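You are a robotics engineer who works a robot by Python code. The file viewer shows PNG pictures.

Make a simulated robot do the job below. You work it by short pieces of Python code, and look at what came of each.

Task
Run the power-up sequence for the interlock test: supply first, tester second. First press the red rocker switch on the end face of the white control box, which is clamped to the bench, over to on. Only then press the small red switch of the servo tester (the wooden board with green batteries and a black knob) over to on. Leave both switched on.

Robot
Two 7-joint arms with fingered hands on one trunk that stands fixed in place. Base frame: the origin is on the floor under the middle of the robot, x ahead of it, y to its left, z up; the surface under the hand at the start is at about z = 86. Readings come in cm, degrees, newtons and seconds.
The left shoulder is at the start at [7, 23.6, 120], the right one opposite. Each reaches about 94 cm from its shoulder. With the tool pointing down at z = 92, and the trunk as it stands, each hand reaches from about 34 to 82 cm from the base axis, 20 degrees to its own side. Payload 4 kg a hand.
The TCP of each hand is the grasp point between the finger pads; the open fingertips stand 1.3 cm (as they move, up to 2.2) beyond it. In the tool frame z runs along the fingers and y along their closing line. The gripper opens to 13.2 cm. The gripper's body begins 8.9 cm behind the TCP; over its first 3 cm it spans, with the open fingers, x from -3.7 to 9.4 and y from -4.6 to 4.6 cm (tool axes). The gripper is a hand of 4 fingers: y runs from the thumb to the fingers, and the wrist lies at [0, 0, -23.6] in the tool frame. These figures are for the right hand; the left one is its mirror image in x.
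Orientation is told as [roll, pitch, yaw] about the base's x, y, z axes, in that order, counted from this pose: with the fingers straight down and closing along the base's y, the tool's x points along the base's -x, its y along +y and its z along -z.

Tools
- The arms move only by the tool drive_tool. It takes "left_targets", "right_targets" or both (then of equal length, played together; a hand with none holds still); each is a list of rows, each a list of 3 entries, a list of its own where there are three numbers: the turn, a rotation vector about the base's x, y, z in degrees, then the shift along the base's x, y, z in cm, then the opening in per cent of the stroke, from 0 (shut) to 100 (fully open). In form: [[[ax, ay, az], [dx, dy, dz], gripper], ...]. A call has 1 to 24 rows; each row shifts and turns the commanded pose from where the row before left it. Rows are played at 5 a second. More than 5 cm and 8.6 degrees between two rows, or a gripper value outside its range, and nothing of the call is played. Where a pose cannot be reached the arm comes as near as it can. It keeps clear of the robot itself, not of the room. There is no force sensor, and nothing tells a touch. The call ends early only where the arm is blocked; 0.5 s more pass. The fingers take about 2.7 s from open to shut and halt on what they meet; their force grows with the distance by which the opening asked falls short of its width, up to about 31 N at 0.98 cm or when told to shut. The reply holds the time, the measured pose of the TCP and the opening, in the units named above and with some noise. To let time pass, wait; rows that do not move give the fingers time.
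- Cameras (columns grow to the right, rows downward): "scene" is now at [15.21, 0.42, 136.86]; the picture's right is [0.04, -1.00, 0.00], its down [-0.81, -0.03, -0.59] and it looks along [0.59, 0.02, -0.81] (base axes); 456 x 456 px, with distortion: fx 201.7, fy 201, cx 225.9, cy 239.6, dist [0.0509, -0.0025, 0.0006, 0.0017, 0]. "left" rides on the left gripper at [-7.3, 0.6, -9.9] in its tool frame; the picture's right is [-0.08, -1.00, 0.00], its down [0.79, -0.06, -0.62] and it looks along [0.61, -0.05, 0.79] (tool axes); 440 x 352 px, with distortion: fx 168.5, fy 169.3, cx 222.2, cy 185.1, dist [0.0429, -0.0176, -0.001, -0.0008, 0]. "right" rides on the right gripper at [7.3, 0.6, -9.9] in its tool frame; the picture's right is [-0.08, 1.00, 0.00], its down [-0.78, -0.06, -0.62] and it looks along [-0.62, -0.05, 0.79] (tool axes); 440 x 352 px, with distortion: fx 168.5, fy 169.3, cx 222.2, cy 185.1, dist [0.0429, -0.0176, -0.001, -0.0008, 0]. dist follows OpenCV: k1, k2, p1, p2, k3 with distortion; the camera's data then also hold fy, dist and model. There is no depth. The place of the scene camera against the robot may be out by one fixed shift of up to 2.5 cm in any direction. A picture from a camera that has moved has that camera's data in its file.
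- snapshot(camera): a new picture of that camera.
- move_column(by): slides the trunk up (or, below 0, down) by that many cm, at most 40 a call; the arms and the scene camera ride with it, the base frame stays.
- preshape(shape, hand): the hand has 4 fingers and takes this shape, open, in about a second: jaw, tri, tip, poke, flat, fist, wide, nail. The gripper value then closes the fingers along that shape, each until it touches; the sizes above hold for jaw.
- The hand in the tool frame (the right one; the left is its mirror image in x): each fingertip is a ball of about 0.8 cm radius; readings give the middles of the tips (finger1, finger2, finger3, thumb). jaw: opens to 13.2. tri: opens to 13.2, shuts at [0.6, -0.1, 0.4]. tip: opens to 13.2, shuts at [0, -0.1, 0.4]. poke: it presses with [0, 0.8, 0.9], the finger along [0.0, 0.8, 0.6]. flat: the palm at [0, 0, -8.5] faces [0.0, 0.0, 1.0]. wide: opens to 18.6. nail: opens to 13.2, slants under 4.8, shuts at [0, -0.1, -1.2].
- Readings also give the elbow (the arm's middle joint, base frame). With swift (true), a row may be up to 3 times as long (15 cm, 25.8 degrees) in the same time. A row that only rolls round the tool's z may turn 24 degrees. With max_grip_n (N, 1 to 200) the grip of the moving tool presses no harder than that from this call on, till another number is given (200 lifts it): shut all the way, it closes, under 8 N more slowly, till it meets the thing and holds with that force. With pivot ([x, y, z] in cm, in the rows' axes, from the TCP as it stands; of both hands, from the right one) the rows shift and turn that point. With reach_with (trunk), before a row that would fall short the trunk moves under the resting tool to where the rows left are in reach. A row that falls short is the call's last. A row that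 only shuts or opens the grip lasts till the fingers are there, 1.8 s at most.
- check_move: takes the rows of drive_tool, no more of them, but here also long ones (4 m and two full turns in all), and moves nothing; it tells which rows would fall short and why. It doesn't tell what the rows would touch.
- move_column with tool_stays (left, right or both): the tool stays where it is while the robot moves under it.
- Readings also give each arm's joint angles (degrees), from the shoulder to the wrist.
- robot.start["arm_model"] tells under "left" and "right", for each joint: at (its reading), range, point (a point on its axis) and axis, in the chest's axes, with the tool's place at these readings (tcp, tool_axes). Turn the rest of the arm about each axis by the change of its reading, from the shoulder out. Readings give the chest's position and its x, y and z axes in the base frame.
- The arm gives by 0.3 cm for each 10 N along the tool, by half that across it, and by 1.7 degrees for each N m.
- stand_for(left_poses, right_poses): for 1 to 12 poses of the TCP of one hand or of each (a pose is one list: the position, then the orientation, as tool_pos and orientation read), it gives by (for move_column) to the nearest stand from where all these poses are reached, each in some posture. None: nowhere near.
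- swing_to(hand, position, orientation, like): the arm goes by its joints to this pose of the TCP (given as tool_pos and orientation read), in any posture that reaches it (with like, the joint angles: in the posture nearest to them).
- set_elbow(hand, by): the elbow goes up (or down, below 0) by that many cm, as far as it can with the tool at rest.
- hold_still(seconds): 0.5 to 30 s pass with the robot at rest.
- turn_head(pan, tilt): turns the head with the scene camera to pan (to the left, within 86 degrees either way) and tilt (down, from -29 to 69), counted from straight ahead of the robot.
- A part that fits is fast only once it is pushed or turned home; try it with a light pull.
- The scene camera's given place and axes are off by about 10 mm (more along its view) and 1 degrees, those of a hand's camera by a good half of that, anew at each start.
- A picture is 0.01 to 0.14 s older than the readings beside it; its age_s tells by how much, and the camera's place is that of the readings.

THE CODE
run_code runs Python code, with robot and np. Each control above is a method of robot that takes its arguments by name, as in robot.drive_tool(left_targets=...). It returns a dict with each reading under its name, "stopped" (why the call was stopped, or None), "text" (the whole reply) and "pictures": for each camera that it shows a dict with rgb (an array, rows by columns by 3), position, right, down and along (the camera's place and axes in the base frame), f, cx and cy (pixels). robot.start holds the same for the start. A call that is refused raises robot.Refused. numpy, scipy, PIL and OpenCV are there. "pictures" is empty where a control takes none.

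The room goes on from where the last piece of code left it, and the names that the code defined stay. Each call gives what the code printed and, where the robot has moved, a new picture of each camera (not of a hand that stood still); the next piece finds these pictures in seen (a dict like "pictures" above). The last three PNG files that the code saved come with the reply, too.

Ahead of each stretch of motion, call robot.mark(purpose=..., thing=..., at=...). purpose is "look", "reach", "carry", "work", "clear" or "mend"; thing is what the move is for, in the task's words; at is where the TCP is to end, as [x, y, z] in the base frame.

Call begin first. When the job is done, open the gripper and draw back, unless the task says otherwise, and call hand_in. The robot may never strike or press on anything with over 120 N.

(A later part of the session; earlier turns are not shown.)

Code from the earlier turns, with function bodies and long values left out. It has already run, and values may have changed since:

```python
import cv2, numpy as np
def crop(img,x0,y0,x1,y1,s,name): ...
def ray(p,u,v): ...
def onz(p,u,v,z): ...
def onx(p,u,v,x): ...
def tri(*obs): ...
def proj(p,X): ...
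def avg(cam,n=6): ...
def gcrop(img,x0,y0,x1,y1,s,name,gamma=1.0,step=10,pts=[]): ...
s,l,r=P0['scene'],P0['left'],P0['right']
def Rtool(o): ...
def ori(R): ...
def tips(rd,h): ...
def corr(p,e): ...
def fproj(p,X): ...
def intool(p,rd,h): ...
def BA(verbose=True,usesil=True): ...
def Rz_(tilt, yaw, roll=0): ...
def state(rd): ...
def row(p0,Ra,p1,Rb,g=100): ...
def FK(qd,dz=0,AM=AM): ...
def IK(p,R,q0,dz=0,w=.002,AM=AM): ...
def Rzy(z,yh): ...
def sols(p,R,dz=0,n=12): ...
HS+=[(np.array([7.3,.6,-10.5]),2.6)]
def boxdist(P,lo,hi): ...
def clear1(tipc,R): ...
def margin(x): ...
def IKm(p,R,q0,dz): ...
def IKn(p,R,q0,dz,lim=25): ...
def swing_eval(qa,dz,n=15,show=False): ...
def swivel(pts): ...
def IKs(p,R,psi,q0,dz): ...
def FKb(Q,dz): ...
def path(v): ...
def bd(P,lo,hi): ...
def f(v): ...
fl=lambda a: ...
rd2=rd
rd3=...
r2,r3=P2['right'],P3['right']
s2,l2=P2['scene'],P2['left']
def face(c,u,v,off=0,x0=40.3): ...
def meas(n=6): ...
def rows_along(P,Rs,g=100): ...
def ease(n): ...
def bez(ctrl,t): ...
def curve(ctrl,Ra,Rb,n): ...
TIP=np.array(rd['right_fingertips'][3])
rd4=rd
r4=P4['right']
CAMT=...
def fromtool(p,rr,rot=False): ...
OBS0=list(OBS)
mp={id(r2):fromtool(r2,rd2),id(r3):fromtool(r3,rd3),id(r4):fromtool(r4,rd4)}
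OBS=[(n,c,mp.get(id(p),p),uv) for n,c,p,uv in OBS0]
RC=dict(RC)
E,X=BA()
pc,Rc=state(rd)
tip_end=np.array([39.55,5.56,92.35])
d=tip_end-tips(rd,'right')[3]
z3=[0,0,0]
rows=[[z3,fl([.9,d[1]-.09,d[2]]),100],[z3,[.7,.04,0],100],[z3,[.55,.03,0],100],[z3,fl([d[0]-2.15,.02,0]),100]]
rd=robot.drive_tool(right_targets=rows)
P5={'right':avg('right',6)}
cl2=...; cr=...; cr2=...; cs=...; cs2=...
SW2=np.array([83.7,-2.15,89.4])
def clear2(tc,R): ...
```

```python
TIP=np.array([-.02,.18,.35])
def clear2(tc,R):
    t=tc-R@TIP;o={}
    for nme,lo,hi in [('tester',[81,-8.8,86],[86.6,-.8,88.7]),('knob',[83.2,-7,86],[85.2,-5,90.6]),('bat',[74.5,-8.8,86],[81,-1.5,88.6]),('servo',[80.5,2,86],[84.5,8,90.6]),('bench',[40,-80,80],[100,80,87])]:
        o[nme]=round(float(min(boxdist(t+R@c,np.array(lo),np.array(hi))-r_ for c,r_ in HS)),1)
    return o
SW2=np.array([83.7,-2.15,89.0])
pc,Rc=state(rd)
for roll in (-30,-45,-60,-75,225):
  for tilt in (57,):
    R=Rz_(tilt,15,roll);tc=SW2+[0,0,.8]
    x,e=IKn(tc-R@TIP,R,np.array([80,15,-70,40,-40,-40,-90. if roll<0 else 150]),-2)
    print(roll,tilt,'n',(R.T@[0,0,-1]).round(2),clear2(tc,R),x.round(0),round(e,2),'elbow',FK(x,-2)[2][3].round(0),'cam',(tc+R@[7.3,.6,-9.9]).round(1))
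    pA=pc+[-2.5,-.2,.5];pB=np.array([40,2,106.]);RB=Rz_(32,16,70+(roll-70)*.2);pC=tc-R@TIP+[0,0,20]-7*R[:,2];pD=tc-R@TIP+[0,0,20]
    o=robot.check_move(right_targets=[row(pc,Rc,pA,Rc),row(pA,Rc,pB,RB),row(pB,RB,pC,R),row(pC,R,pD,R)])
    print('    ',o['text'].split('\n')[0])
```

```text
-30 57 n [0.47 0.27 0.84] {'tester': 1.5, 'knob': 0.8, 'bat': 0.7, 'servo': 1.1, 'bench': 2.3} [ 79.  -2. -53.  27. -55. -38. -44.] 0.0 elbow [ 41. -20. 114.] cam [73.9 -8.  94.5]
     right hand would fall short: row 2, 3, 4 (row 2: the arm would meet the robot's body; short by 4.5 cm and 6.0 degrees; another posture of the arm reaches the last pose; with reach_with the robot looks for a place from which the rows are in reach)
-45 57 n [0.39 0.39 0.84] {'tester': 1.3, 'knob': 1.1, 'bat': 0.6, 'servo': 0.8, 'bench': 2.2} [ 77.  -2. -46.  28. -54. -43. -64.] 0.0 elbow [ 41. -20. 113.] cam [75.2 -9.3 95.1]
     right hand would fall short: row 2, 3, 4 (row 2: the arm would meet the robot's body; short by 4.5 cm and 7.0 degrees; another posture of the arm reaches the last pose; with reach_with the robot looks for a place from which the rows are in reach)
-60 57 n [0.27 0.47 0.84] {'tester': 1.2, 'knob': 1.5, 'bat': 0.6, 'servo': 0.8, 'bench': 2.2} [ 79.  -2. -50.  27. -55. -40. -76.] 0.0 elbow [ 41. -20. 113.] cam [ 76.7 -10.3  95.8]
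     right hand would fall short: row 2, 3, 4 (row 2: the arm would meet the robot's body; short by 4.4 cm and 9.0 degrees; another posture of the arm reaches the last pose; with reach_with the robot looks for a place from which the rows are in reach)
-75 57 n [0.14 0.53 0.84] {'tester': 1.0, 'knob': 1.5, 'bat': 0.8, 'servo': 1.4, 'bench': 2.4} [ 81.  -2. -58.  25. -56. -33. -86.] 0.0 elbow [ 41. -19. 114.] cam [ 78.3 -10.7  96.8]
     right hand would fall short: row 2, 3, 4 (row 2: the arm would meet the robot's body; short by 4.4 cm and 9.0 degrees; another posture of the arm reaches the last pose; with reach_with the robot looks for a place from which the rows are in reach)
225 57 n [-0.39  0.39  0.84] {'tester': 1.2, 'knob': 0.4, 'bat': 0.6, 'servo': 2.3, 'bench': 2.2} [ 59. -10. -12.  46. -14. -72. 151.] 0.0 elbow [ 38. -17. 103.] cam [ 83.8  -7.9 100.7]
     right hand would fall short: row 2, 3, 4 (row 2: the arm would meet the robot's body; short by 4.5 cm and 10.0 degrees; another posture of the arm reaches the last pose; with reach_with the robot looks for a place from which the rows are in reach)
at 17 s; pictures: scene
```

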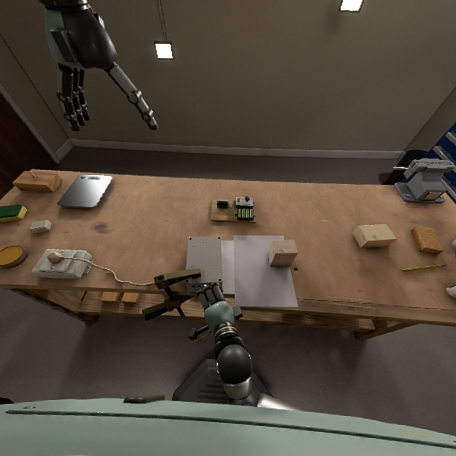

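```python
R2=Rz_(57,15,-55);tc2=SW2+[0,0,.9]
pC=tc2-R2@TIP+[0,0,20]-7*R2[:,2]
pcmd=pc+[.42,.13,-.03]   # commanded pose lies a little ahead of the pressed one
pA=np.array([36.3,3.0,97.5])
P1_,R1_=curve([pcmd,pcmd+[-4,-.3,0],pA],Rc,Rc,5)
rows1=rows_along(P1_,R1_)
n=22;ts=ease(n)
P2_=[bez([pA,pA+[3,-3,8],[58,-3,112],pC],t) for t in ts]
R2_=[Rz_(25+32*t**1.3,18-3*t,70-125*t**1.15) for t in ts];R2_[0]=Rc
rows2=rows_along(P2_,R2_)
print(max(np.linalg.norm(x[0]) for x in rows2),max(np.linalg.norm(x[1]) for x in rows2))
test=rows1[::1]
Pk=[P1_[0],P1_[2],P1_[-1]]+P2_[2::2]+[pC+7*R2[:,2]];Rk=[Rc,Rc,Rc]+R2_[2::2]+[R2]
print(robot.check_move(right_targets=rows_along(Pk,Rk))['text'])
for p,R in list(zip(P2_,R2_))[::2]:
    cam=p+R@[8,.6,-10.2]
    print(p.round(1),'cam',cam.round(1),'box %.1f clamp %.1f'%(min(bd(p,[40.3,2.6,86],[58.5,15,93.8])-1.3,bd(cam,[40.3,2.6,86],[58.5,15,93.8])-2.6),bd(cam,[37,9,70],[45,26,101])-2.6),'wrist',(p-23.6*R[:,2]).round(0))
```

```text
7.6035694201274975 3.1481330017505416
right hand would fall short: row 6, 7, 8, 9, 10, 11, 12, 13, 14 (row 6: the arm would meet the robot's body; short by 4.1 cm and 12.0 degrees; another posture of the arm reaches the last pose; with reach_with the robot looks for a place from which the rows are in reach)
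right fingertips at the last pose, as now bent (base frame): [[80.4, -4.5, 112.0], [81.0, -2.4, 112.7], [81.6, -0.3, 113.4], [83.7, -2.2, 110.1]]
[36.3  3.  97.5] cam [24.2  7.2 99.9] box 4.1 clamp 10.3 wrist [ 16.  -4. 108.]
[37.   2.5 98.9] cam [ 24.8   6.5 100.8] box 4.8 clamp 9.9 wrist [ 17.  -4. 109.]
[ 38.3   1.8 100.6] cam [ 25.9   5.3 102. ] box 5.9 clamp 9.1 wrist [ 18.  -5. 111.]
[ 40.6   1.  102.7] cam [ 28.    3.6 103.4] box 7.8 clamp 8.2 wrist [ 21.  -5. 114.]
[ 44.    0.1 104.9] cam [ 31.1   1.5 105.2] box 10.1 clamp 7.8 wrist [ 25.  -6. 118.]
[ 48.5  -0.8 107.2] cam [ 35.5  -1.1 107.3] box 12.2 clamp 9.4 wrist [ 30.  -6. 121.]
[ 53.8  -1.5 109.3] cam [ 41.   -3.8 109.8] box 14.6 clamp 12.9 wrist [ 36.  -7. 124.]
[ 59.6  -2.2 111.3] cam [ 47.4  -6.3 112.6] box 16.8 clamp 16.8 wrist [ 43.  -7. 128.]
[ 65.6  -2.7 113. ] cam [ 54.3  -8.5 115.4] box 19.8 clamp 21.9 wrist [ 50.  -7. 130.]
[ 71.3  -3.  114.3] cam [ 61.2 -10.2 118.1] box 23.6 clamp 27.7 wrist [ 57.  -7. 133.]
[ 76.2  -3.2 115.4] cam [ 67.3 -11.2 120.3] box 27.3 clamp 33.2 wrist [ 63.  -7. 135.]
[ 80.   -3.3 116.1] cam [ 72.1 -11.8 121.9] box 30.2 clamp 37.5 wrist [ 68.  -7. 136.]
at 17 s; pictures: scene
```

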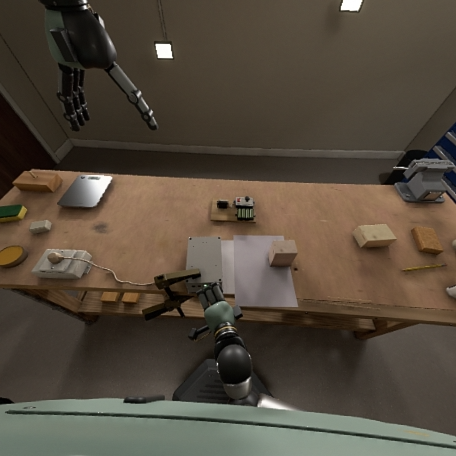

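```python
def mk(dt,dy,ex,ctrl,n=22):
    ts=ease(n)
    P=[bez([pA]+ctrl+[pC],t) for t in ts]
    Rs=[Rz_(25+32*t**ex-dt*np.sin(np.pi*t)*(1-t),18-3*t+dy*np.sin(np.pi*t),70-125*t) for t in ts];Rs[0]=Rc
    return P,Rs
for dt,dy,ex,ctrl in [(0,0,2,[pA+[3,-2,6],[60,-3,106]]),(15,0,2,[pA+[3,-2,6],[60,-3,106]]),(0,10,2,[pA+[3,-2,6],[60,-3,106]]),(15,10,2,[pA+[3,-2,6],[60,-3,106]]),(15,10,2,[pA+[3,-4,6],[60,-6,106]]),(25,15,2.5,[pA+[3,-4,6],[60,-6,106]])]:
    P2_,R2_=mk(dt,dy,ex,[np.array(c,float) for c in ctrl])
    Pk=[P1_[0],P1_[2],P1_[-1]]+P2_[2::2]+[pC+7*R2[:,2]];Rk=[Rc,Rc,Rc]+R2_[2::2]+[R2]
    rr=rows_along(P2_,R2_)
    cb=min(min(bd(p,[40.3,2.6,86],[58.5,15,93.8])-1.3,bd(p+R@[8,.6,-10.2],[40.3,2.6,86],[58.5,15,93.8])-2.6,bd(p+R@[8,.6,-10.2],[49,-22,86],[57.5,-14,96])-2.6) for p,R in zip(P2_,R2_))
    print(dt,dy,ex,round(max(np.linalg.norm(x[0]) for x in rr),1),round(cb,1),robot.check_move(right_targets=rows_along(Pk,Rk))['text'].split('\n')[0][:170])
```

```text
0 0 2 7.3 4.1 every row is in reach
15 0 2 7.6 4.1 every row is in reach
0 10 2 7.3 4.1 every row is in reach
15 10 2 7.5 4.1 every row is in reach
15 10 2 7.5 4.1 every row is in reach
25 15 2.5 7.7 4.1 every row is in reach
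at 17 s; pictures: scene
```

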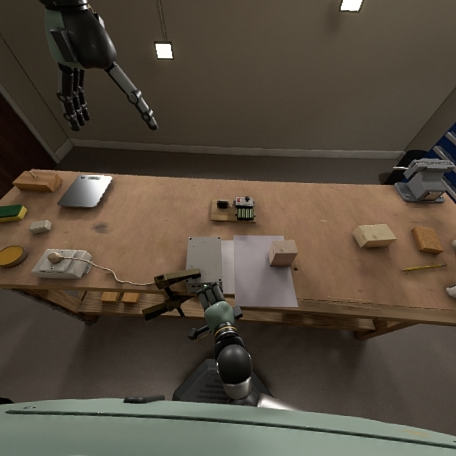

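```python
robot.mark(purpose='clear',thing='red rocker switch on the white control box',at=fl(pA))
rd=robot.drive_tool(right_targets=rows1);print(rd['text'])
P6={'right':avg('right',8)};rd6=rd
c6=corr(fromtool(P6['right'],rd),E['right']);u,v_=fproj(c6,[40,5.57,91.6]).round().astype(int)
gcrop(P6['right']['rgb'],u-35,v_-50,u+35,v_+30,12,'a.png',0.6,10)
```

```text
time: 18.1
left_tool_pos: [58.35, 25.72, 133.16]
left_orientation: [0.0, 0.1, 0.0]
left_width: 13.18
left_shape: jaw
left_fingertips: [[-2.32, 7.4, 0.46], [0.0, 7.39, 0.44], [2.27, 7.49, 0.47], [0.02, -7.6, 0.45]]
left_joint angles: [140.1, 22.3, -135.2, 76.2, -83.7, 48.5, -142.3]
left_elbow: [29.7, 34.74, 161.73]
right_tool_pos: [36.31, 2.71, 97.6]
right_orientation: [63.6, -17.9, -63.1]
right_width: 0.0
right_shape: poke
right_fingertips: [[2.29, 1.17, -3.34], [-0.03, 1.09, -3.3], [-2.27, 1.12, -3.3], [-0.03, 0.0, 0.4]]
right_joint angles: [-7.6, 21.1, -79.5, 124.1, 67.7, -26.8, -33.7]
right_elbow: [2.97, -33.31, 104.71]
right joints allow a turn about the tool's z of: [210.0, -140.0]
trunk travel left (down, up): [-85.9, 8.1]
chest position: [0.17, 0.08, 138.05]
chest axes: [[1.0, 0.0, -0.0021], [0.0, 1.0, -0.0005], [0.0021, 0.0005, 1.0]]
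head pan, tilt: [2.0, 53.8]
at 18 s; pictures: scene, right, a.png
```

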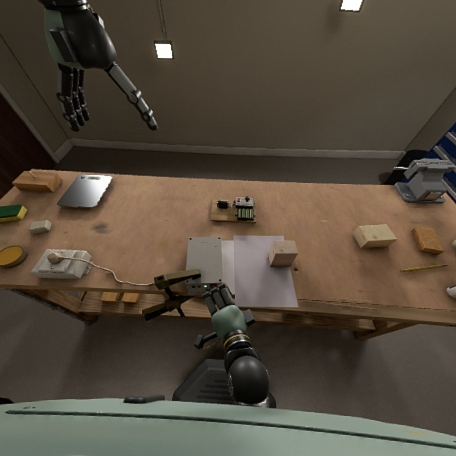

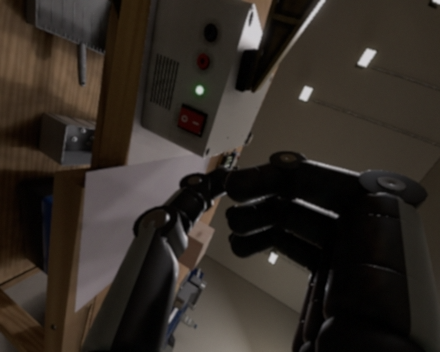

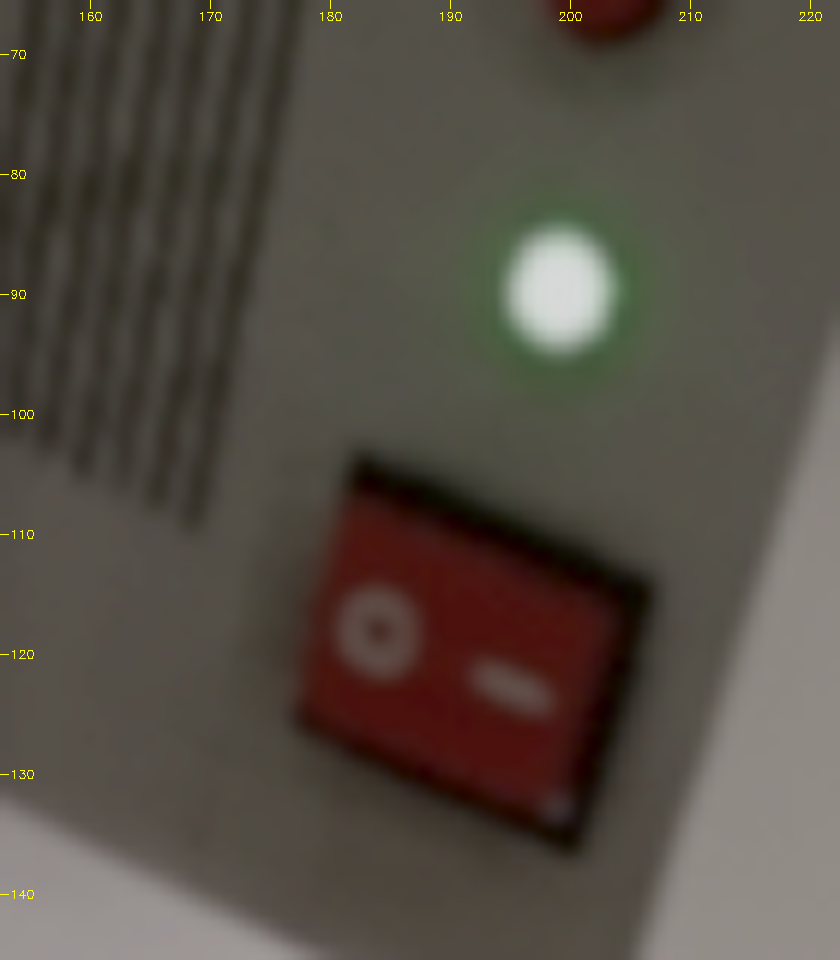

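```python
pA,Rc=state(rd)
P2_,R2_=mk(8,5,2,[pA+[3,-2,6],np.array([60,-3,106.])],20)
rows2=rows_along(P2_,R2_)
print(max(np.linalg.norm(x[0]) for x in rows2),max(np.linalg.norm(x[1]) for x in rows2))
t=robot.check_move(right_targets=rows2)['text'];print(t)
if t.startswith('every row'):
    robot.mark(purpose='reach',thing='small red switch of the servo tester',at=fl(pC-[0,0,20]))
    rd=robot.drive_tool(right_targets=rows2);print(rd['text'])
    P7={'right':avg('right',8)};rd7=rd
    c7=corr(fromtool(P7['right'],rd),E['right']);u,v_=fproj(c7,SW2).round().astype(int);print(u,v_)
    gcrop(P7['right']['rgb'],max(0,u-70),max(0,v_-50),u+60,v_+60,8,'a.png',0.7,10,[fproj(c7,SW2)])
```

```text
8.11475021215727 3.494651569340988
every row is in reach
right fingertips at the last pose, as now bent (base frame): [[76.7, -5.2, 117.7], [77.3, -3.1, 118.5], [77.9, -0.9, 119.2], [80.1, -2.9, 115.8]]
time: 22.7
left_tool_pos: [58.61, 25.83, 133.23]
left_orientation: [0.0, 0.1, 0.0]
left_width: 13.18
left_shape: jaw
left_fingertips: [[-2.32, 7.4, 0.46], [0.0, 7.39, 0.44], [2.27, 7.49, 0.47], [0.02, -7.6, 0.45]]
left_joint angles: [140.6, 22.7, -134.9, 76.9, -83.8, 48.4, -142.0]
left_elbow: [29.65, 35.27, 162.06]
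right_tool_pos: [80.17, -2.93, 116.35]
right_orientation: [-27.9, -18.0, 74.7]
right_width: 0.0
right_shape: poke
right_fingertips: [[2.29, 1.17, -3.34], [-0.03, 1.09, -3.3], [-2.27, 1.12, -3.3], [-0.03, 0.0, 0.4]]
right_joint angles: [61.2, -7.1, -8.9, 57.2, -52.4, -82.3, -94.4]
right_elbow: [38.68, -18.72, 123.89]
right joints allow a turn about the tool's z of: [210.0, -180.0]
trunk travel left (down, up): [-85.9, 8.1]
chest position: [0.58, 0.06, 137.95]
chest axes: [[1.0, 0.0, -0.0042], [0.0, 1.0, -0.0007], [0.0042, 0.0007, 1.0]]
head pan, tilt: [2.0, 53.8]
281 42
at 23 s; pictures: scene, right, a.png
```

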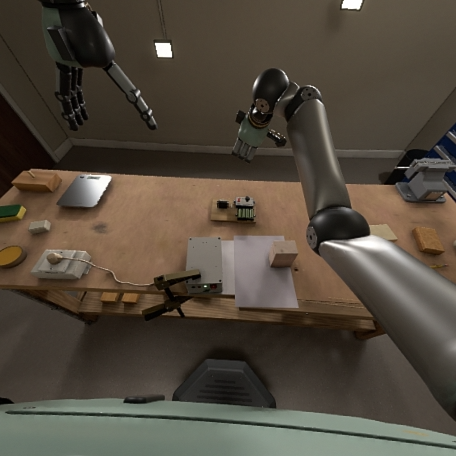

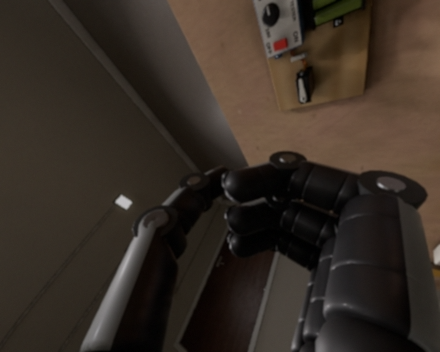

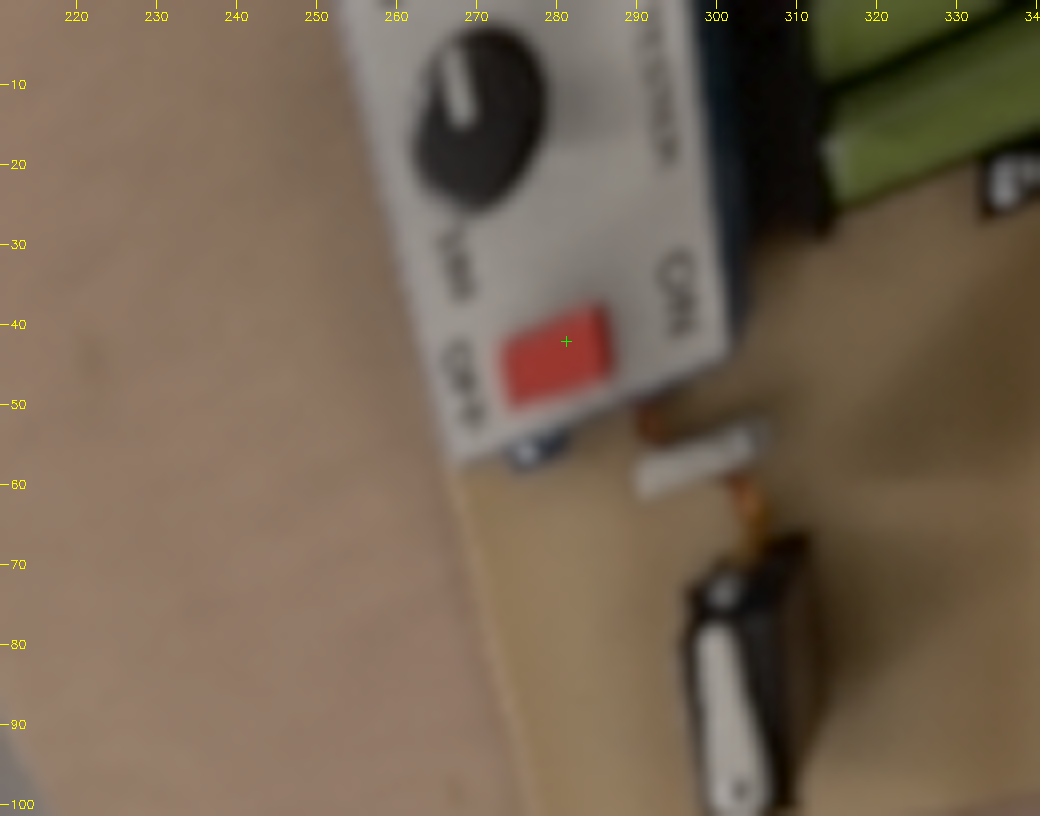

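```python
_,_,pts=FK(np.array(rd['right_joint angles']),-2);print(pts.round(1))
rd=robot.move_column(by=-20);print(rd['text'])
P8={'right':avg('right',10),'scene':avg('scene',4)};rd8=rd
c8=corr(fromtool(P8['right'],rd),E['right']);u,v_=fproj(c8,SW2).round().astype(int);print(u,v_)
gcrop(P8['right']['rgb'],u-65,v_-70,u+65,v_+45,8,'a.png',0.7,10,[fproj(c8,SW2)])
gcrop(P8['right']['rgb'],u-25,v_-20,u+25,v_+25,20,'b.png',0.8,5)
gcrop(P7['right']['rgb'],260,25,305,65,20,'c.png',0.8,5)
```

```text
[[  7.  -16.3 118.1]
 [  7.  -23.6 118.1]
 [ 16.1 -22.3 113.1]
 [ 38.7 -18.8 104.2]
 [ 64.2 -13.3 114.8]
 [ 67.2  -6.3 116.6]
 [ 70.1  -5.5 112. ]]
time: 25.8
left_tool_pos: [58.5, 25.81, 113.22]
left_orientation: [0.0, 0.1, 0.0]
left_width: 13.18
left_shape: jaw
left_fingertips: [[-2.32, 7.4, 0.46], [0.0, 7.39, 0.44], [2.27, 7.49, 0.47], [0.02, -7.6, 0.45]]
left_joint angles: [140.4, 22.8, -134.8, 76.9, -83.8, 48.2, -142.0]
left_elbow: [29.68, 35.07, 141.89]
right_tool_pos: [80.11, -2.79, 96.2]
right_orientation: [-28.0, -18.0, 74.6]
right_width: 0.0
right_shape: poke
right_fingertips: [[2.29, 1.17, -3.34], [-0.03, 1.09, -3.3], [-2.27, 1.12, -3.3], [-0.03, 0.0, 0.4]]
right_joint angles: [60.8, -7.1, -8.9, 57.5, -51.3, -82.2, -95.4]
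right_elbow: [38.7, -18.86, 103.91]
trunk travel left (down, up): [-65.9, 28.1]
chest position: [0.54, 0.11, 118.12]
chest axes: [[1.0, 0.0, -0.004], [0.0, 1.0, -0.0007], [0.004, 0.0007, 1.0]]
head pan, tilt: [2.0, 53.8]
227 128
at 26 s; pictures: scene, right, left, a.png, b.png, c.png
```

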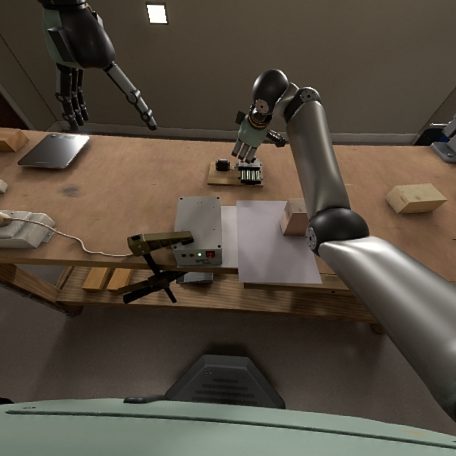

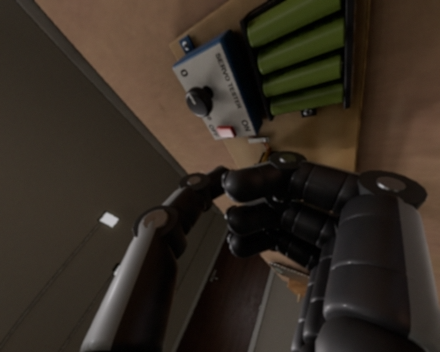

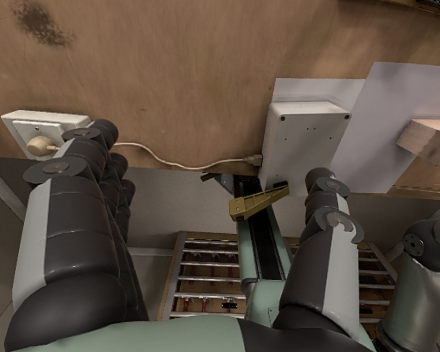

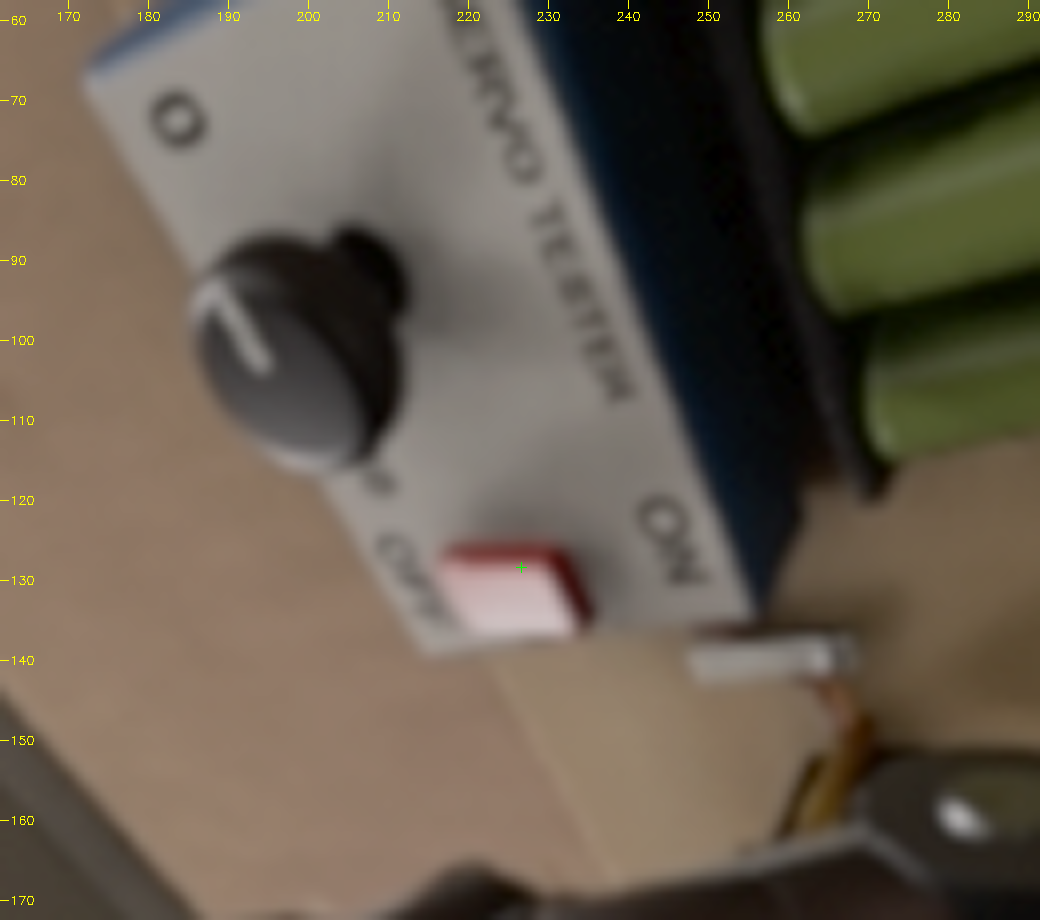

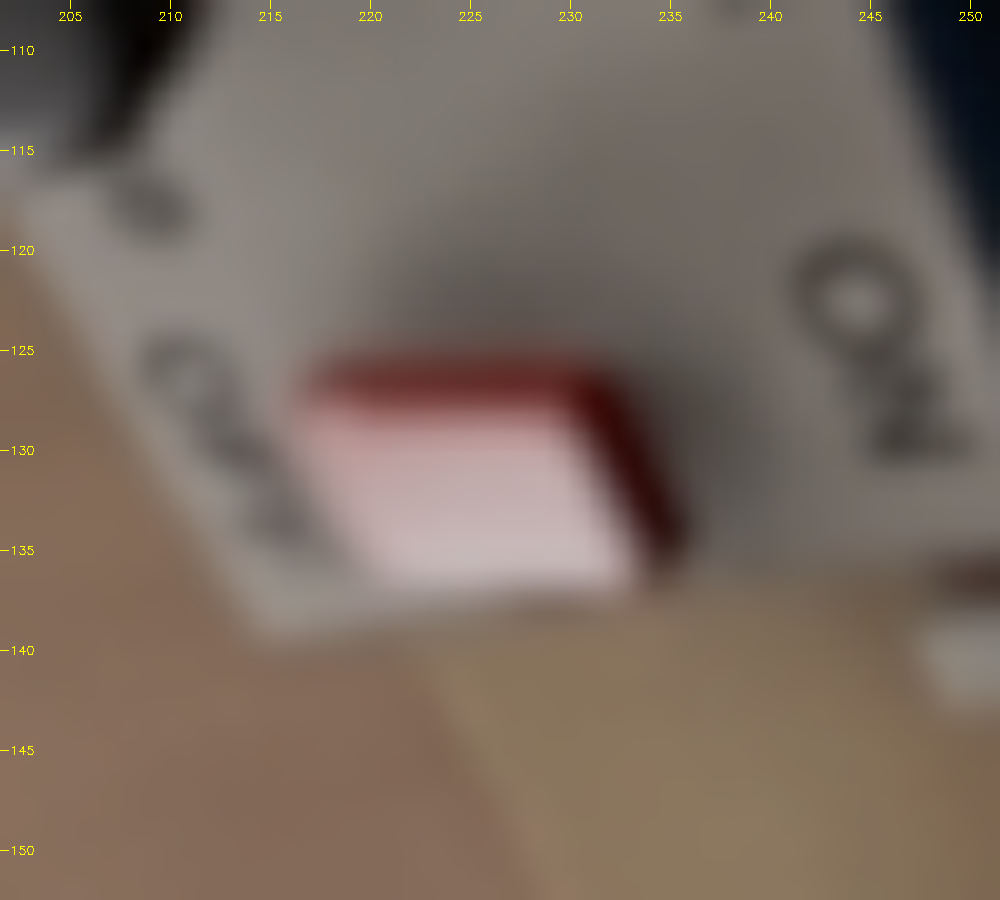

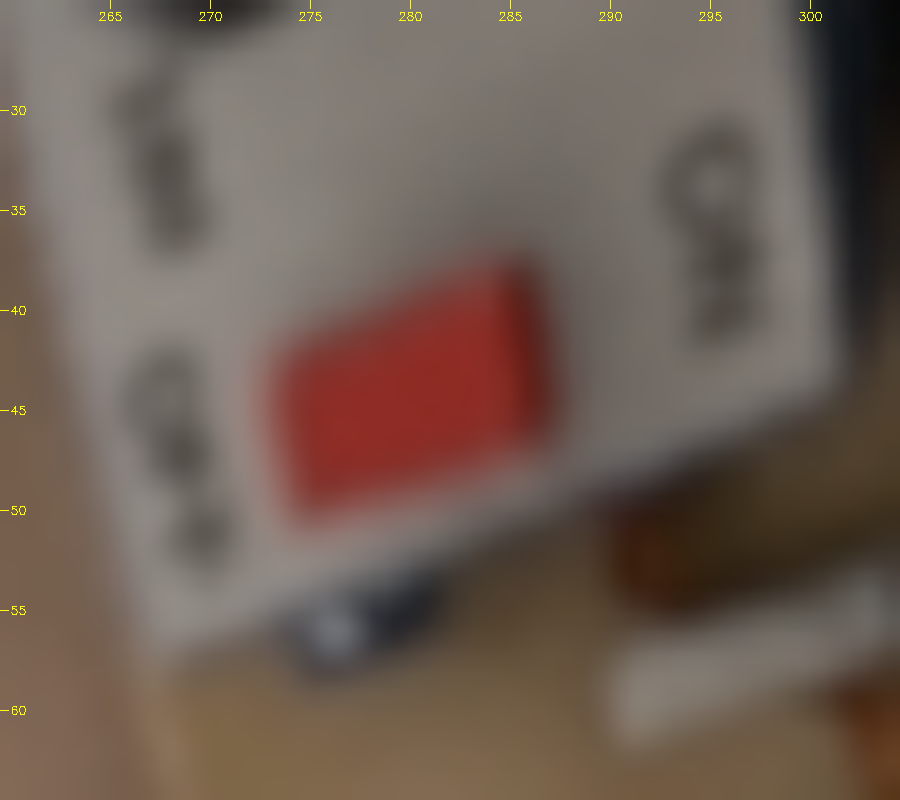

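```python
r7,r8=fromtool(P7['right'],rd7),fromtool(P8['right'],rd8)
print(P7['right']['position']-r7['position'],P8['right']['position']-r8['position'])
NEW={'tFR':((272.6,42.2),(216,127.9)),'tFL':((274.5,51.0),(221,136.6)),'tNR':((284.2,37.4),(229.8,128.3)),'tNL':((285.7,46.9),(233.8,137.2)),
'On_O':((295,33.8),(244.3,122.4)),'Off_O':((267.9,44.3),(211.2,126.5)),'cFL':((267.3,58),(214.7,139.9)),'cNL':((302,43.7),(256.2,135.3)),'knobc':((268.3,15.3),(194.5,103.5))}
OBS1=list(OBS)
for k,(a,b) in NEW.items(): OBS+=[(k,'right',r7,a),(k,'right',r8,b)]
OBS+=[('sw2','right',r7,(279.3,44.4)),('sw2','right',r8,(225.1,132.5))]
E,X=BA(False)
print(E['right'].round(2))
for k in list(NEW)+['sw2']:print(k,X[k].round(2),[round(float(np.linalg.norm(fproj(corr(o[2],E[o[1]]),X[k])-o[3])),1) for o in OBS if o[0]==k])
c7,c8=corr(r7,E['right']),corr(r8,E['right'])
zt=np.mean([X[k][2] for k in ['On_O','Off_O','cFL','cNL']]);print('top',zt)
for uv in [(217.6,125.3),(231.6,125.3),(236,134.5)]:print('base',onz(c8,*uv,zt).round(2))
for uv in [(286,37.7),(287.6,46.5)]:print('base7',onz(c7,*uv,zt).round(2))
```

```text
[-0.02824073  0.05566407 -0.00868766] [-0.04104989 -0.04411182  0.0399383 ]
[-0.01 -0.31  0.63 -0.58 -0.25  0.42]
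tFR [84.73 -2.61 89.23] [0.4, 0.3]
tFL [84.77 -1.42 89.18] [0.2, 0.1]
tNR [82.76 -2.62 89.68] [1.1, 0.4]
tNL [82.91 -1.44 89.56] [0.4, 0.2]
On_O [81.67 -2.3  88.67] [0.1, 0.0]
Off_O [85.73 -2.53 88.73] [0.1, 0.0]
cFL [86.28 -0.79 88.8 ] [0.1, 0.1]
cNL [80.86 -0.83 88.88] [0.2, 0.1]
knobc [84.11 -6.06 90.65] [0.4, 0.2]
sw2 [83.77 -2.04 89.41] [0.5, 0.2, 1.5, 0.1, 0.4, 0.3]
top 88.76863623666748
base [84.77 -2.56 88.77]
base [83.11 -2.29 88.77]
base [83.12 -1.14 88.77]
base7 [82.93 -2.35 88.77]
base7 [82.91 -1.2  88.77]
at 26 s; pictures: none, as the robot has not moved
```

```python
TIP=np.array(rd['right_fingertips'][3]);pc,Rc=state(rd)
tip2=np.array([83.05,-1.95,89.8])
print(Rc.round(2),clear2(tip2+[0,0,.25],Rc))
pso=tip2+[0,0,1.9]-Rc@TIP
P,Rs=curve([pc,pso+[0,0,1.8],pso],Rc,Rc,5);rows=rows_along(P,Rs)
t=robot.check_move(right_targets=rows+[[z3,[0,0,-2.4],100]])['text'];print(t)
if t.startswith('every row'):
    robot.mark(purpose='reach',thing='small red switch of the servo tester',at=fl(pso))
    rd=robot.drive_tool(right_targets=rows);print(rd['text'])
    P9={'right':avg('right',8)};rd9=rd
    r9=fromtool(P9['right'],rd);c9=corr(r9,E['right'])
    print(tips(rd,'right')[3],P9['right']['position']-r9['position'])
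    gcrop(P9['right']['rgb'],150,90,290,210,7,'a.png',0.7,10,[fproj(c9,X[k]) for k in NEW]+[fproj(c9,tips(rd,'right')[3])])
    print({k:fproj(c9,X[k]).round(1) for k in NEW})
```

```text
[[-0.25 -0.81  0.53]
 [-0.92  0.37  0.14]
 [-0.31 -0.45 -0.84]] {'tester': 1.9, 'knob': 1.7, 'bat': 0.8, 'servo': 0.9, 'bench': 2.4}
every row is in reach
right fingertips at the last pose, as now bent (base frame): [[79.6, -4.2, 91.2], [80.1, -2.1, 91.9], [80.7, 0.0, 92.6], [83.0, -2.0, 89.3]]
time: 27.2
left_tool_pos: [58.48, 25.93, 113.15]
left_orientation: [0.0, 0.1, 0.0]
left_width: 13.18
left_shape: jaw
left_fingertips: [[-2.32, 7.4, 0.46], [0.0, 7.39, 0.44], [2.27, 7.49, 0.47], [0.02, -7.6, 0.45]]
left_joint angles: [140.4, 22.8, -134.8, 76.9, -83.8, 48.1, -142.0]
left_elbow: [29.68, 35.07, 141.89]
right_tool_pos: [82.81, -2.15, 92.08]
right_orientation: [-28.0, -18.1, 74.6]
right_width: 0.0
right_shape: poke
right_fingertips: [[2.29, 1.17, -3.34], [-0.03, 1.09, -3.3], [-2.27, 1.12, -3.3], [-0.03, 0.0, 0.4]]
right_joint angles: [63.8, -4.9, -18.1, 46.2, -42.0, -70.4, -99.1]
right_elbow: [39.36, -19.74, 105.73]
right joints allow a turn about the tool's z of: [160.0, -180.0]
trunk travel left (down, up): [-65.9, 28.1]
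chest position: [0.58, 0.12, 118.11]
chest axes: [[1.0, 0.0, -0.0044], [0.0, 1.0, -0.0007], [0.0044, 0.0007, 1.0]]
head pan, tilt: [2.0, 53.8]
[83.02775659 -2.06659199 91.75361806] [0.06162056 0.02558319 0.03665252]
{'tFR': array([215.5, 150.4]), 'tFL': array([222. , 160.2]), 'tNR': array([233.3, 153.4]), 'tNL': array([238.4, 163.2]), 'On_O': array([252.7, 146. ]), 'Off_O': array([209.7, 147.5]), 'cFL': array([214.1, 162.1]), 'cNL': array([267.9, 161.9]), 'knobc': array([186.6, 124.8])}
at 27 s; pictures: scene, right, a.png
```

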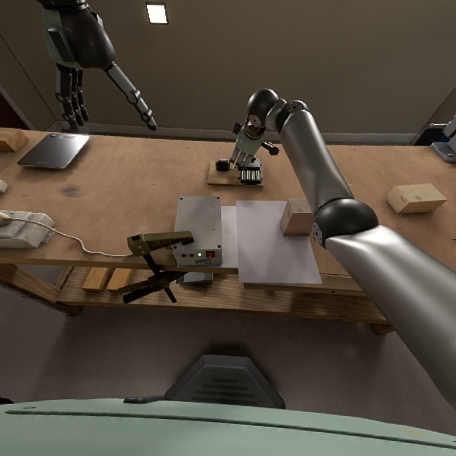

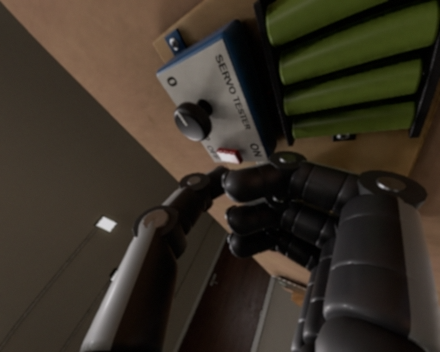

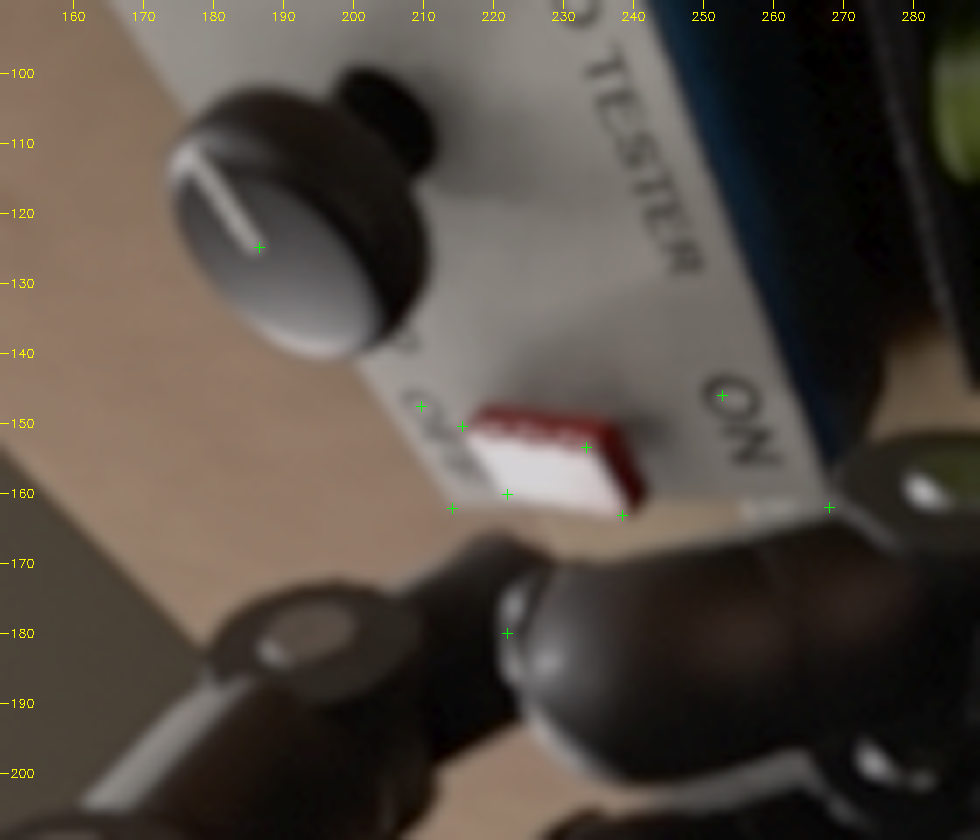

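```python
pc,Rc=state(rd);d=np.array([83.0,-1.97,89.8])-tips(rd,'right')[3];print(d)
robot.mark(purpose='work',thing='small red switch of the servo tester',at=fl(pc+d))
rows=[[z3,fl([d[0],d[1],-.7]),100],[z3,[0,0,-.5],100],[z3,[0,0,-.4],100],[z3,fl([0,0,d[2]+1.6]),100]]
rd=robot.drive_tool(right_targets=rows);print(rd['text']);print(tips(rd,'right')[3])
P10={'right':avg('right',8)};rd10=rd
c10=corr(fromtool(P10['right'],rd),E['right'])
gcrop(P10['right']['rgb'],150,90,290,210,7,'a.png',0.7,10,[fproj(c10,X[k]) for k in NEW])
```

```text
[-0.02775659  0.09659199 -1.95361806]
time: 28.2
left_tool_pos: [58.25, 26.02, 113.19]
left_orientation: [0.0, 0.1, 0.0]
left_width: 13.18
left_shape: jaw
left_fingertips: [[-2.32, 7.4, 0.46], [0.0, 7.39, 0.44], [2.27, 7.49, 0.47], [0.02, -7.6, 0.45]]
left_joint angles: [140.2, 22.7, -134.9, 76.7, -83.7, 48.1, -142.0]
left_elbow: [29.74, 34.83, 142.03]
right_tool_pos: [82.73, -1.98, 91.11]
right_orientation: [-28.5, -18.3, 74.8]
right_width: 0.0
right_shape: poke
right_fingertips: [[2.29, 1.17, -3.34], [-0.03, 1.09, -3.3], [-2.27, 1.12, -3.3], [-0.03, 0.0, 0.4]]
right_joint angles: [63.1, -4.5, -19.9, 46.0, -40.6, -68.4, -99.2]
right_elbow: [39.43, -19.78, 105.0]
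right joints allow a turn about the tool's z of: [150.0, -180.0]
trunk travel left (down, up): [-65.9, 28.1]
chest position: [0.27, 0.0, 118.23]
chest axes: [[1.0, -0.0001, -0.0024], [0.0001, 1.0, -0.0007], [0.0024, 0.0007, 1.0]]
head pan, tilt: [2.0, 53.8]
[82.9505939  -1.8960406  90.78567123]
at 28 s; pictures: scene, right, a.png
```

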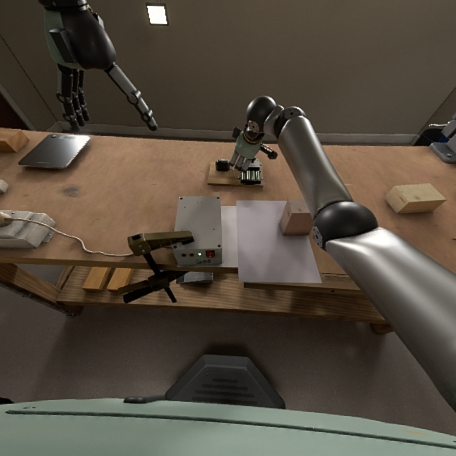

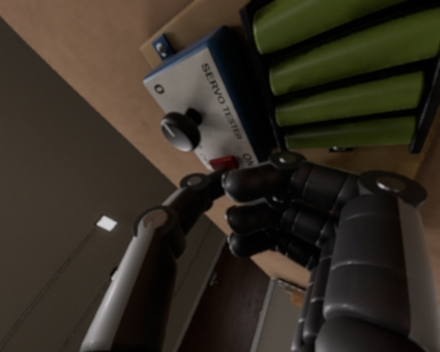

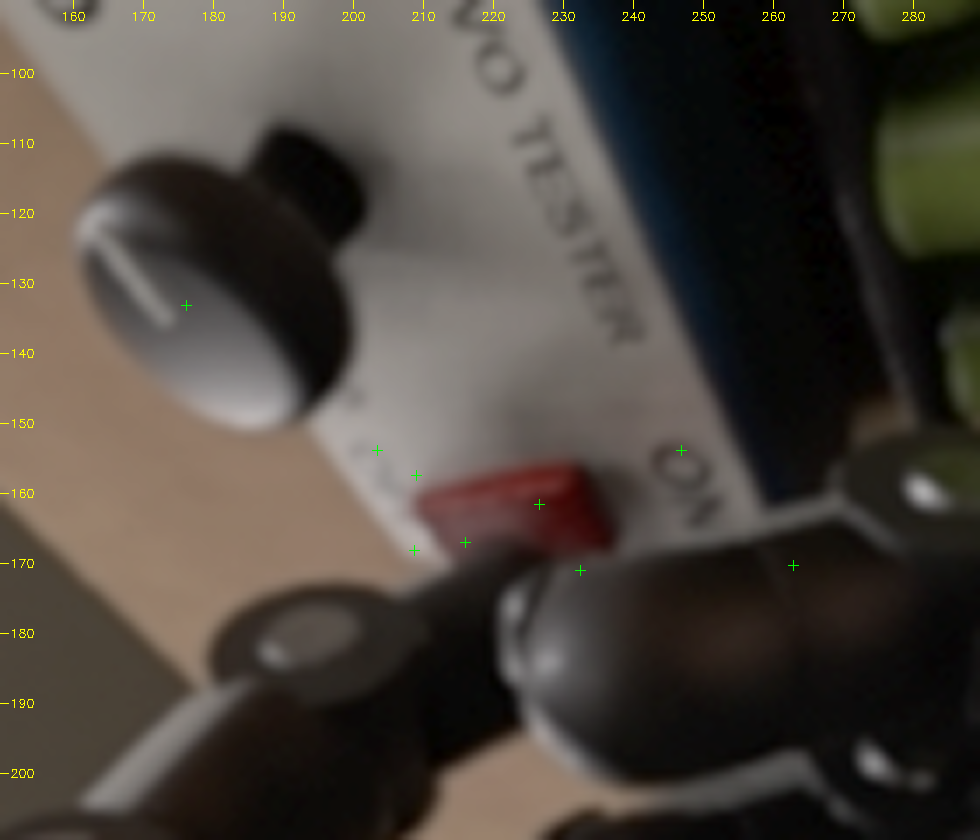

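```python
pcm=pc+d
pR=np.array([79.2,-3.0,97.5])
P,Rs=curve([pcm,pcm+[0,0,3.5],pR],Rc,Rc,5);rows=rows_along(P,Rs)
robot.mark(purpose='clear',thing='small red switch of the servo tester',at=fl(pR))
rd=robot.drive_tool(right_targets=rows);print(rd['text'])
P11={'right':avg('right',10),'scene':avg('scene',4)};rd11=rd
c11=corr(fromtool(P11['right'],rd),E['right']);u,v_=fproj(c11,X['sw2']).round().astype(int)
gcrop(P11['right']['rgb'],u-65,v_-70,u+65,v_+45,8,'a.png',0.7,10,[fproj(c11,X[k]) for k in NEW])
gcrop(P11['right']['rgb'],u-25,v_-22,u+25,v_+23,20,'b.png',0.8,5)
print({k:fproj(c11,X[k]).round(1) for k in NEW})
```

```text
time: 29.9
left_tool_pos: [58.45, 25.92, 113.23]
left_orientation: [0.0, 0.1, 0.0]
left_width: 13.18
left_shape: jaw
left_fingertips: [[-2.32, 7.4, 0.46], [0.0, 7.39, 0.44], [2.27, 7.49, 0.47], [0.02, -7.6, 0.45]]
left_joint angles: [140.3, 22.8, -134.8, 76.8, -83.8, 48.2, -142.0]
left_elbow: [29.62, 34.91, 142.41]
right_tool_pos: [79.21, -3.13, 97.58]
right_orientation: [-27.9, -18.1, 74.7]
right_width: 0.0
right_shape: poke
right_fingertips: [[2.29, 1.17, -3.34], [-0.03, 1.09, -3.3], [-2.27, 1.12, -3.3], [-0.03, 0.0, 0.4]]
right_joint angles: [60.7, -8.2, -5.9, 59.7, -56.5, -85.5, -92.3]
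right_elbow: [38.53, -18.43, 103.9]
right joints allow a turn about the tool's z of: [240.0, -180.0]
trunk travel left (down, up): [-65.9, 28.1]
chest position: [0.44, 0.07, 118.07]
chest axes: [[1.0, 0.0, -0.0041], [0.0, 1.0, -0.0008], [0.0041, 0.0008, 1.0]]
head pan, tilt: [2.0, 53.8]
{'tFR': array([216.5, 123. ]), 'tFL': array([221.3, 131.4]), 'tNR': array([229.2, 123. ]), 'tNL': array([233.1, 131.6]), 'On_O': array([242.9, 117.7]), 'Off_O': array([212.2, 122. ]), 'cFL': array([215.4, 134.9]), 'cNL': array([253.9, 129.7]), 'knobc': array([197.4, 100.1])}
at 30 s; pictures: scene, right, a.png, b.png
```

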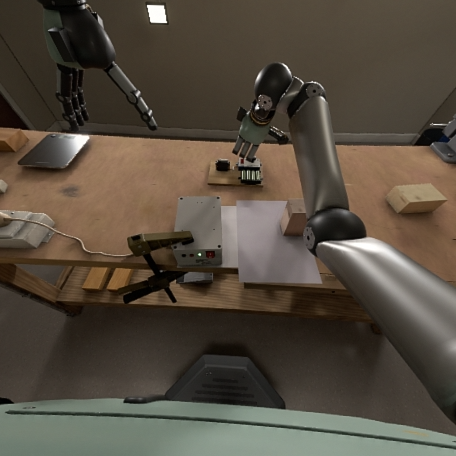

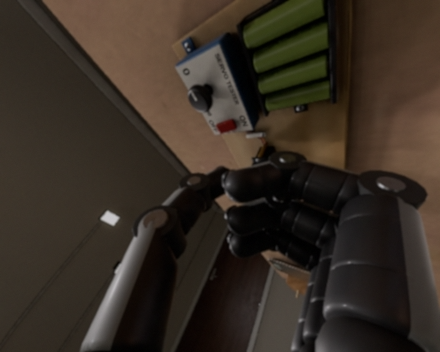

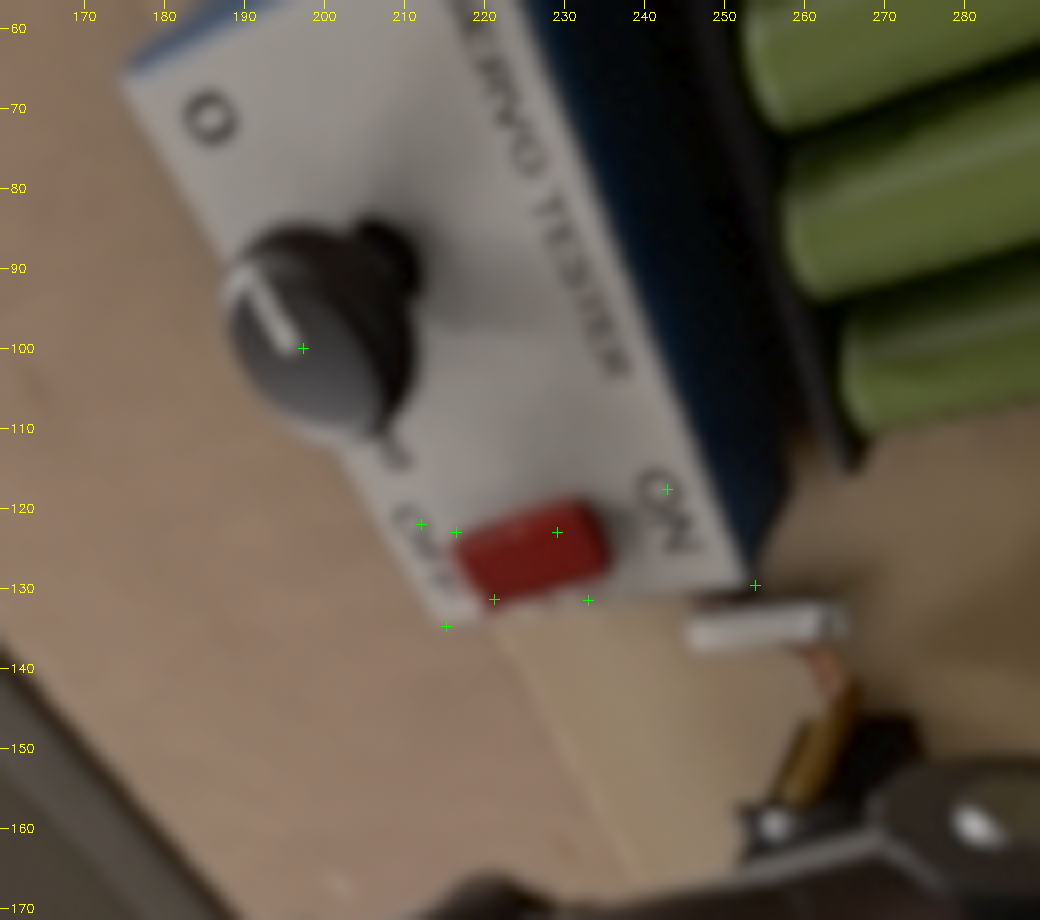

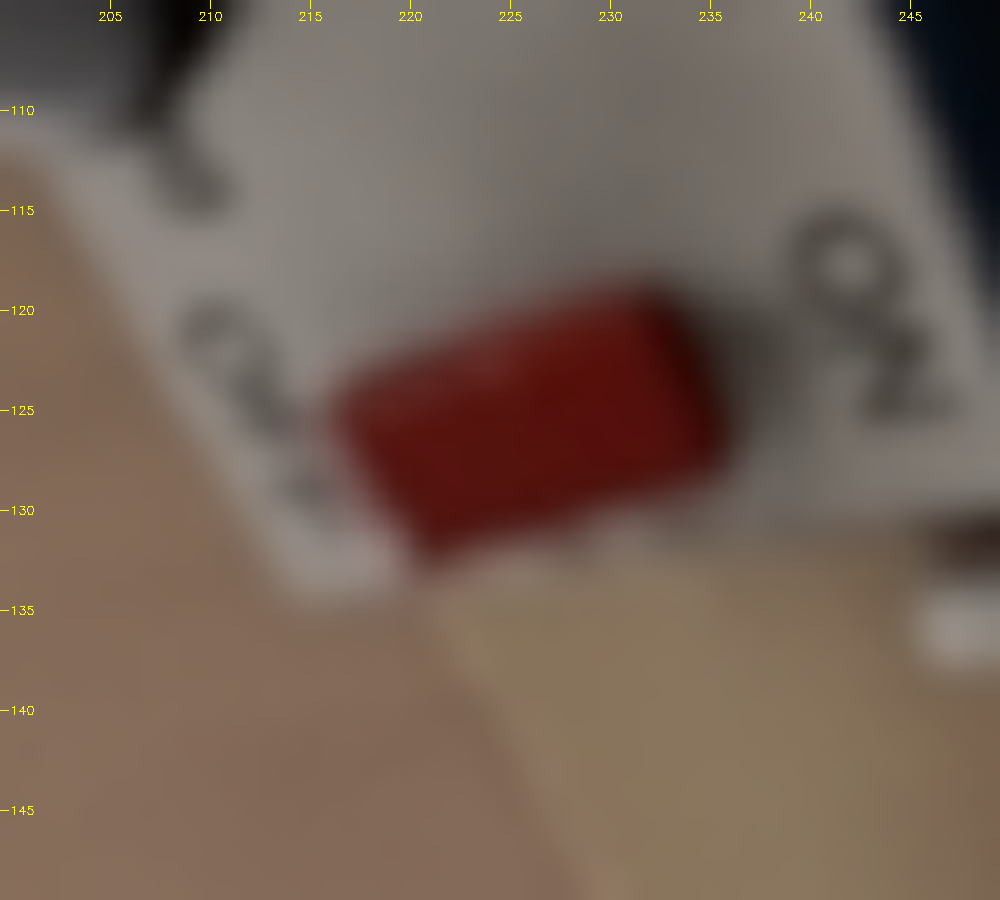

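```python
pc,Rc=state(rd);pF=np.array([76,-7,110.]);RF=Rz_(38,15,-55)
P,Rs=curve([pc,pc+[-2,-1,6],pF],Rc,RF,6);rows=rows_along(P,Rs)
t=robot.check_move(right_targets=rows)['text'];print(t)
if t.startswith('every row'):
    robot.mark(purpose='clear',thing='small red switch of the servo tester',at=fl(pF))
    rd=robot.drive_tool(right_targets=rows)
    rd=robot.preshape(shape='jaw',hand='right');print(rd['text'])
    PF=avg('scene',6)
    gcrop(PF['rgb'],110,140,340,320,4,'a.png',0.7,20)
    gcrop(s['rgb'],110,140,340,320,4,'b.png',0.7,20)
```

```text
every row is in reach
right fingertips at the last pose, as now bent (base frame): [[72.4, -9.0, 110.1], [72.7, -7.0, 111.2], [73.0, -5.0, 112.2], [76.2, -6.7, 109.6]]
time: 32.4
left_tool_pos: [58.48, 25.9, 113.21]
left_orientation: [0.0, 0.1, 0.0]
left_width: 13.18
left_shape: jaw
left_fingertips: [[-2.32, 7.4, 0.46], [0.0, 7.39, 0.44], [2.27, 7.49, 0.47], [0.02, -7.6, 0.45]]
left_joint angles: [140.4, 22.5, -135.0, 76.4, -84.0, 48.5, -142.4]
left_elbow: [29.56, 34.84, 141.64]
right_tool_pos: [76.19, -6.67, 109.76]
right_orientation: [-46.1, -26.7, 81.7]
right_width: 13.02
right_shape: jaw
right_fingertips: [[2.3, 6.92, 0.64], [0.03, 7.08, 0.63], [-2.37, 6.84, 0.62], [0.02, -7.15, 0.67]]
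right_joint angles: [54.9, -13.5, 7.4, 87.4, -66.7, -92.2, -94.2]
right_elbow: [36.39, -15.83, 100.6]
trunk travel left (down, up): [-65.9, 28.1]
chest position: [0.41, 0.08, 117.87]
chest axes: [[1.0, 0.0, -0.0041], [0.0, 1.0, -0.0007], [0.0041, 0.0007, 1.0]]
head pan, tilt: [2.0, 53.8]
at 32 s; pictures: scene, right, a.png, b.png
```

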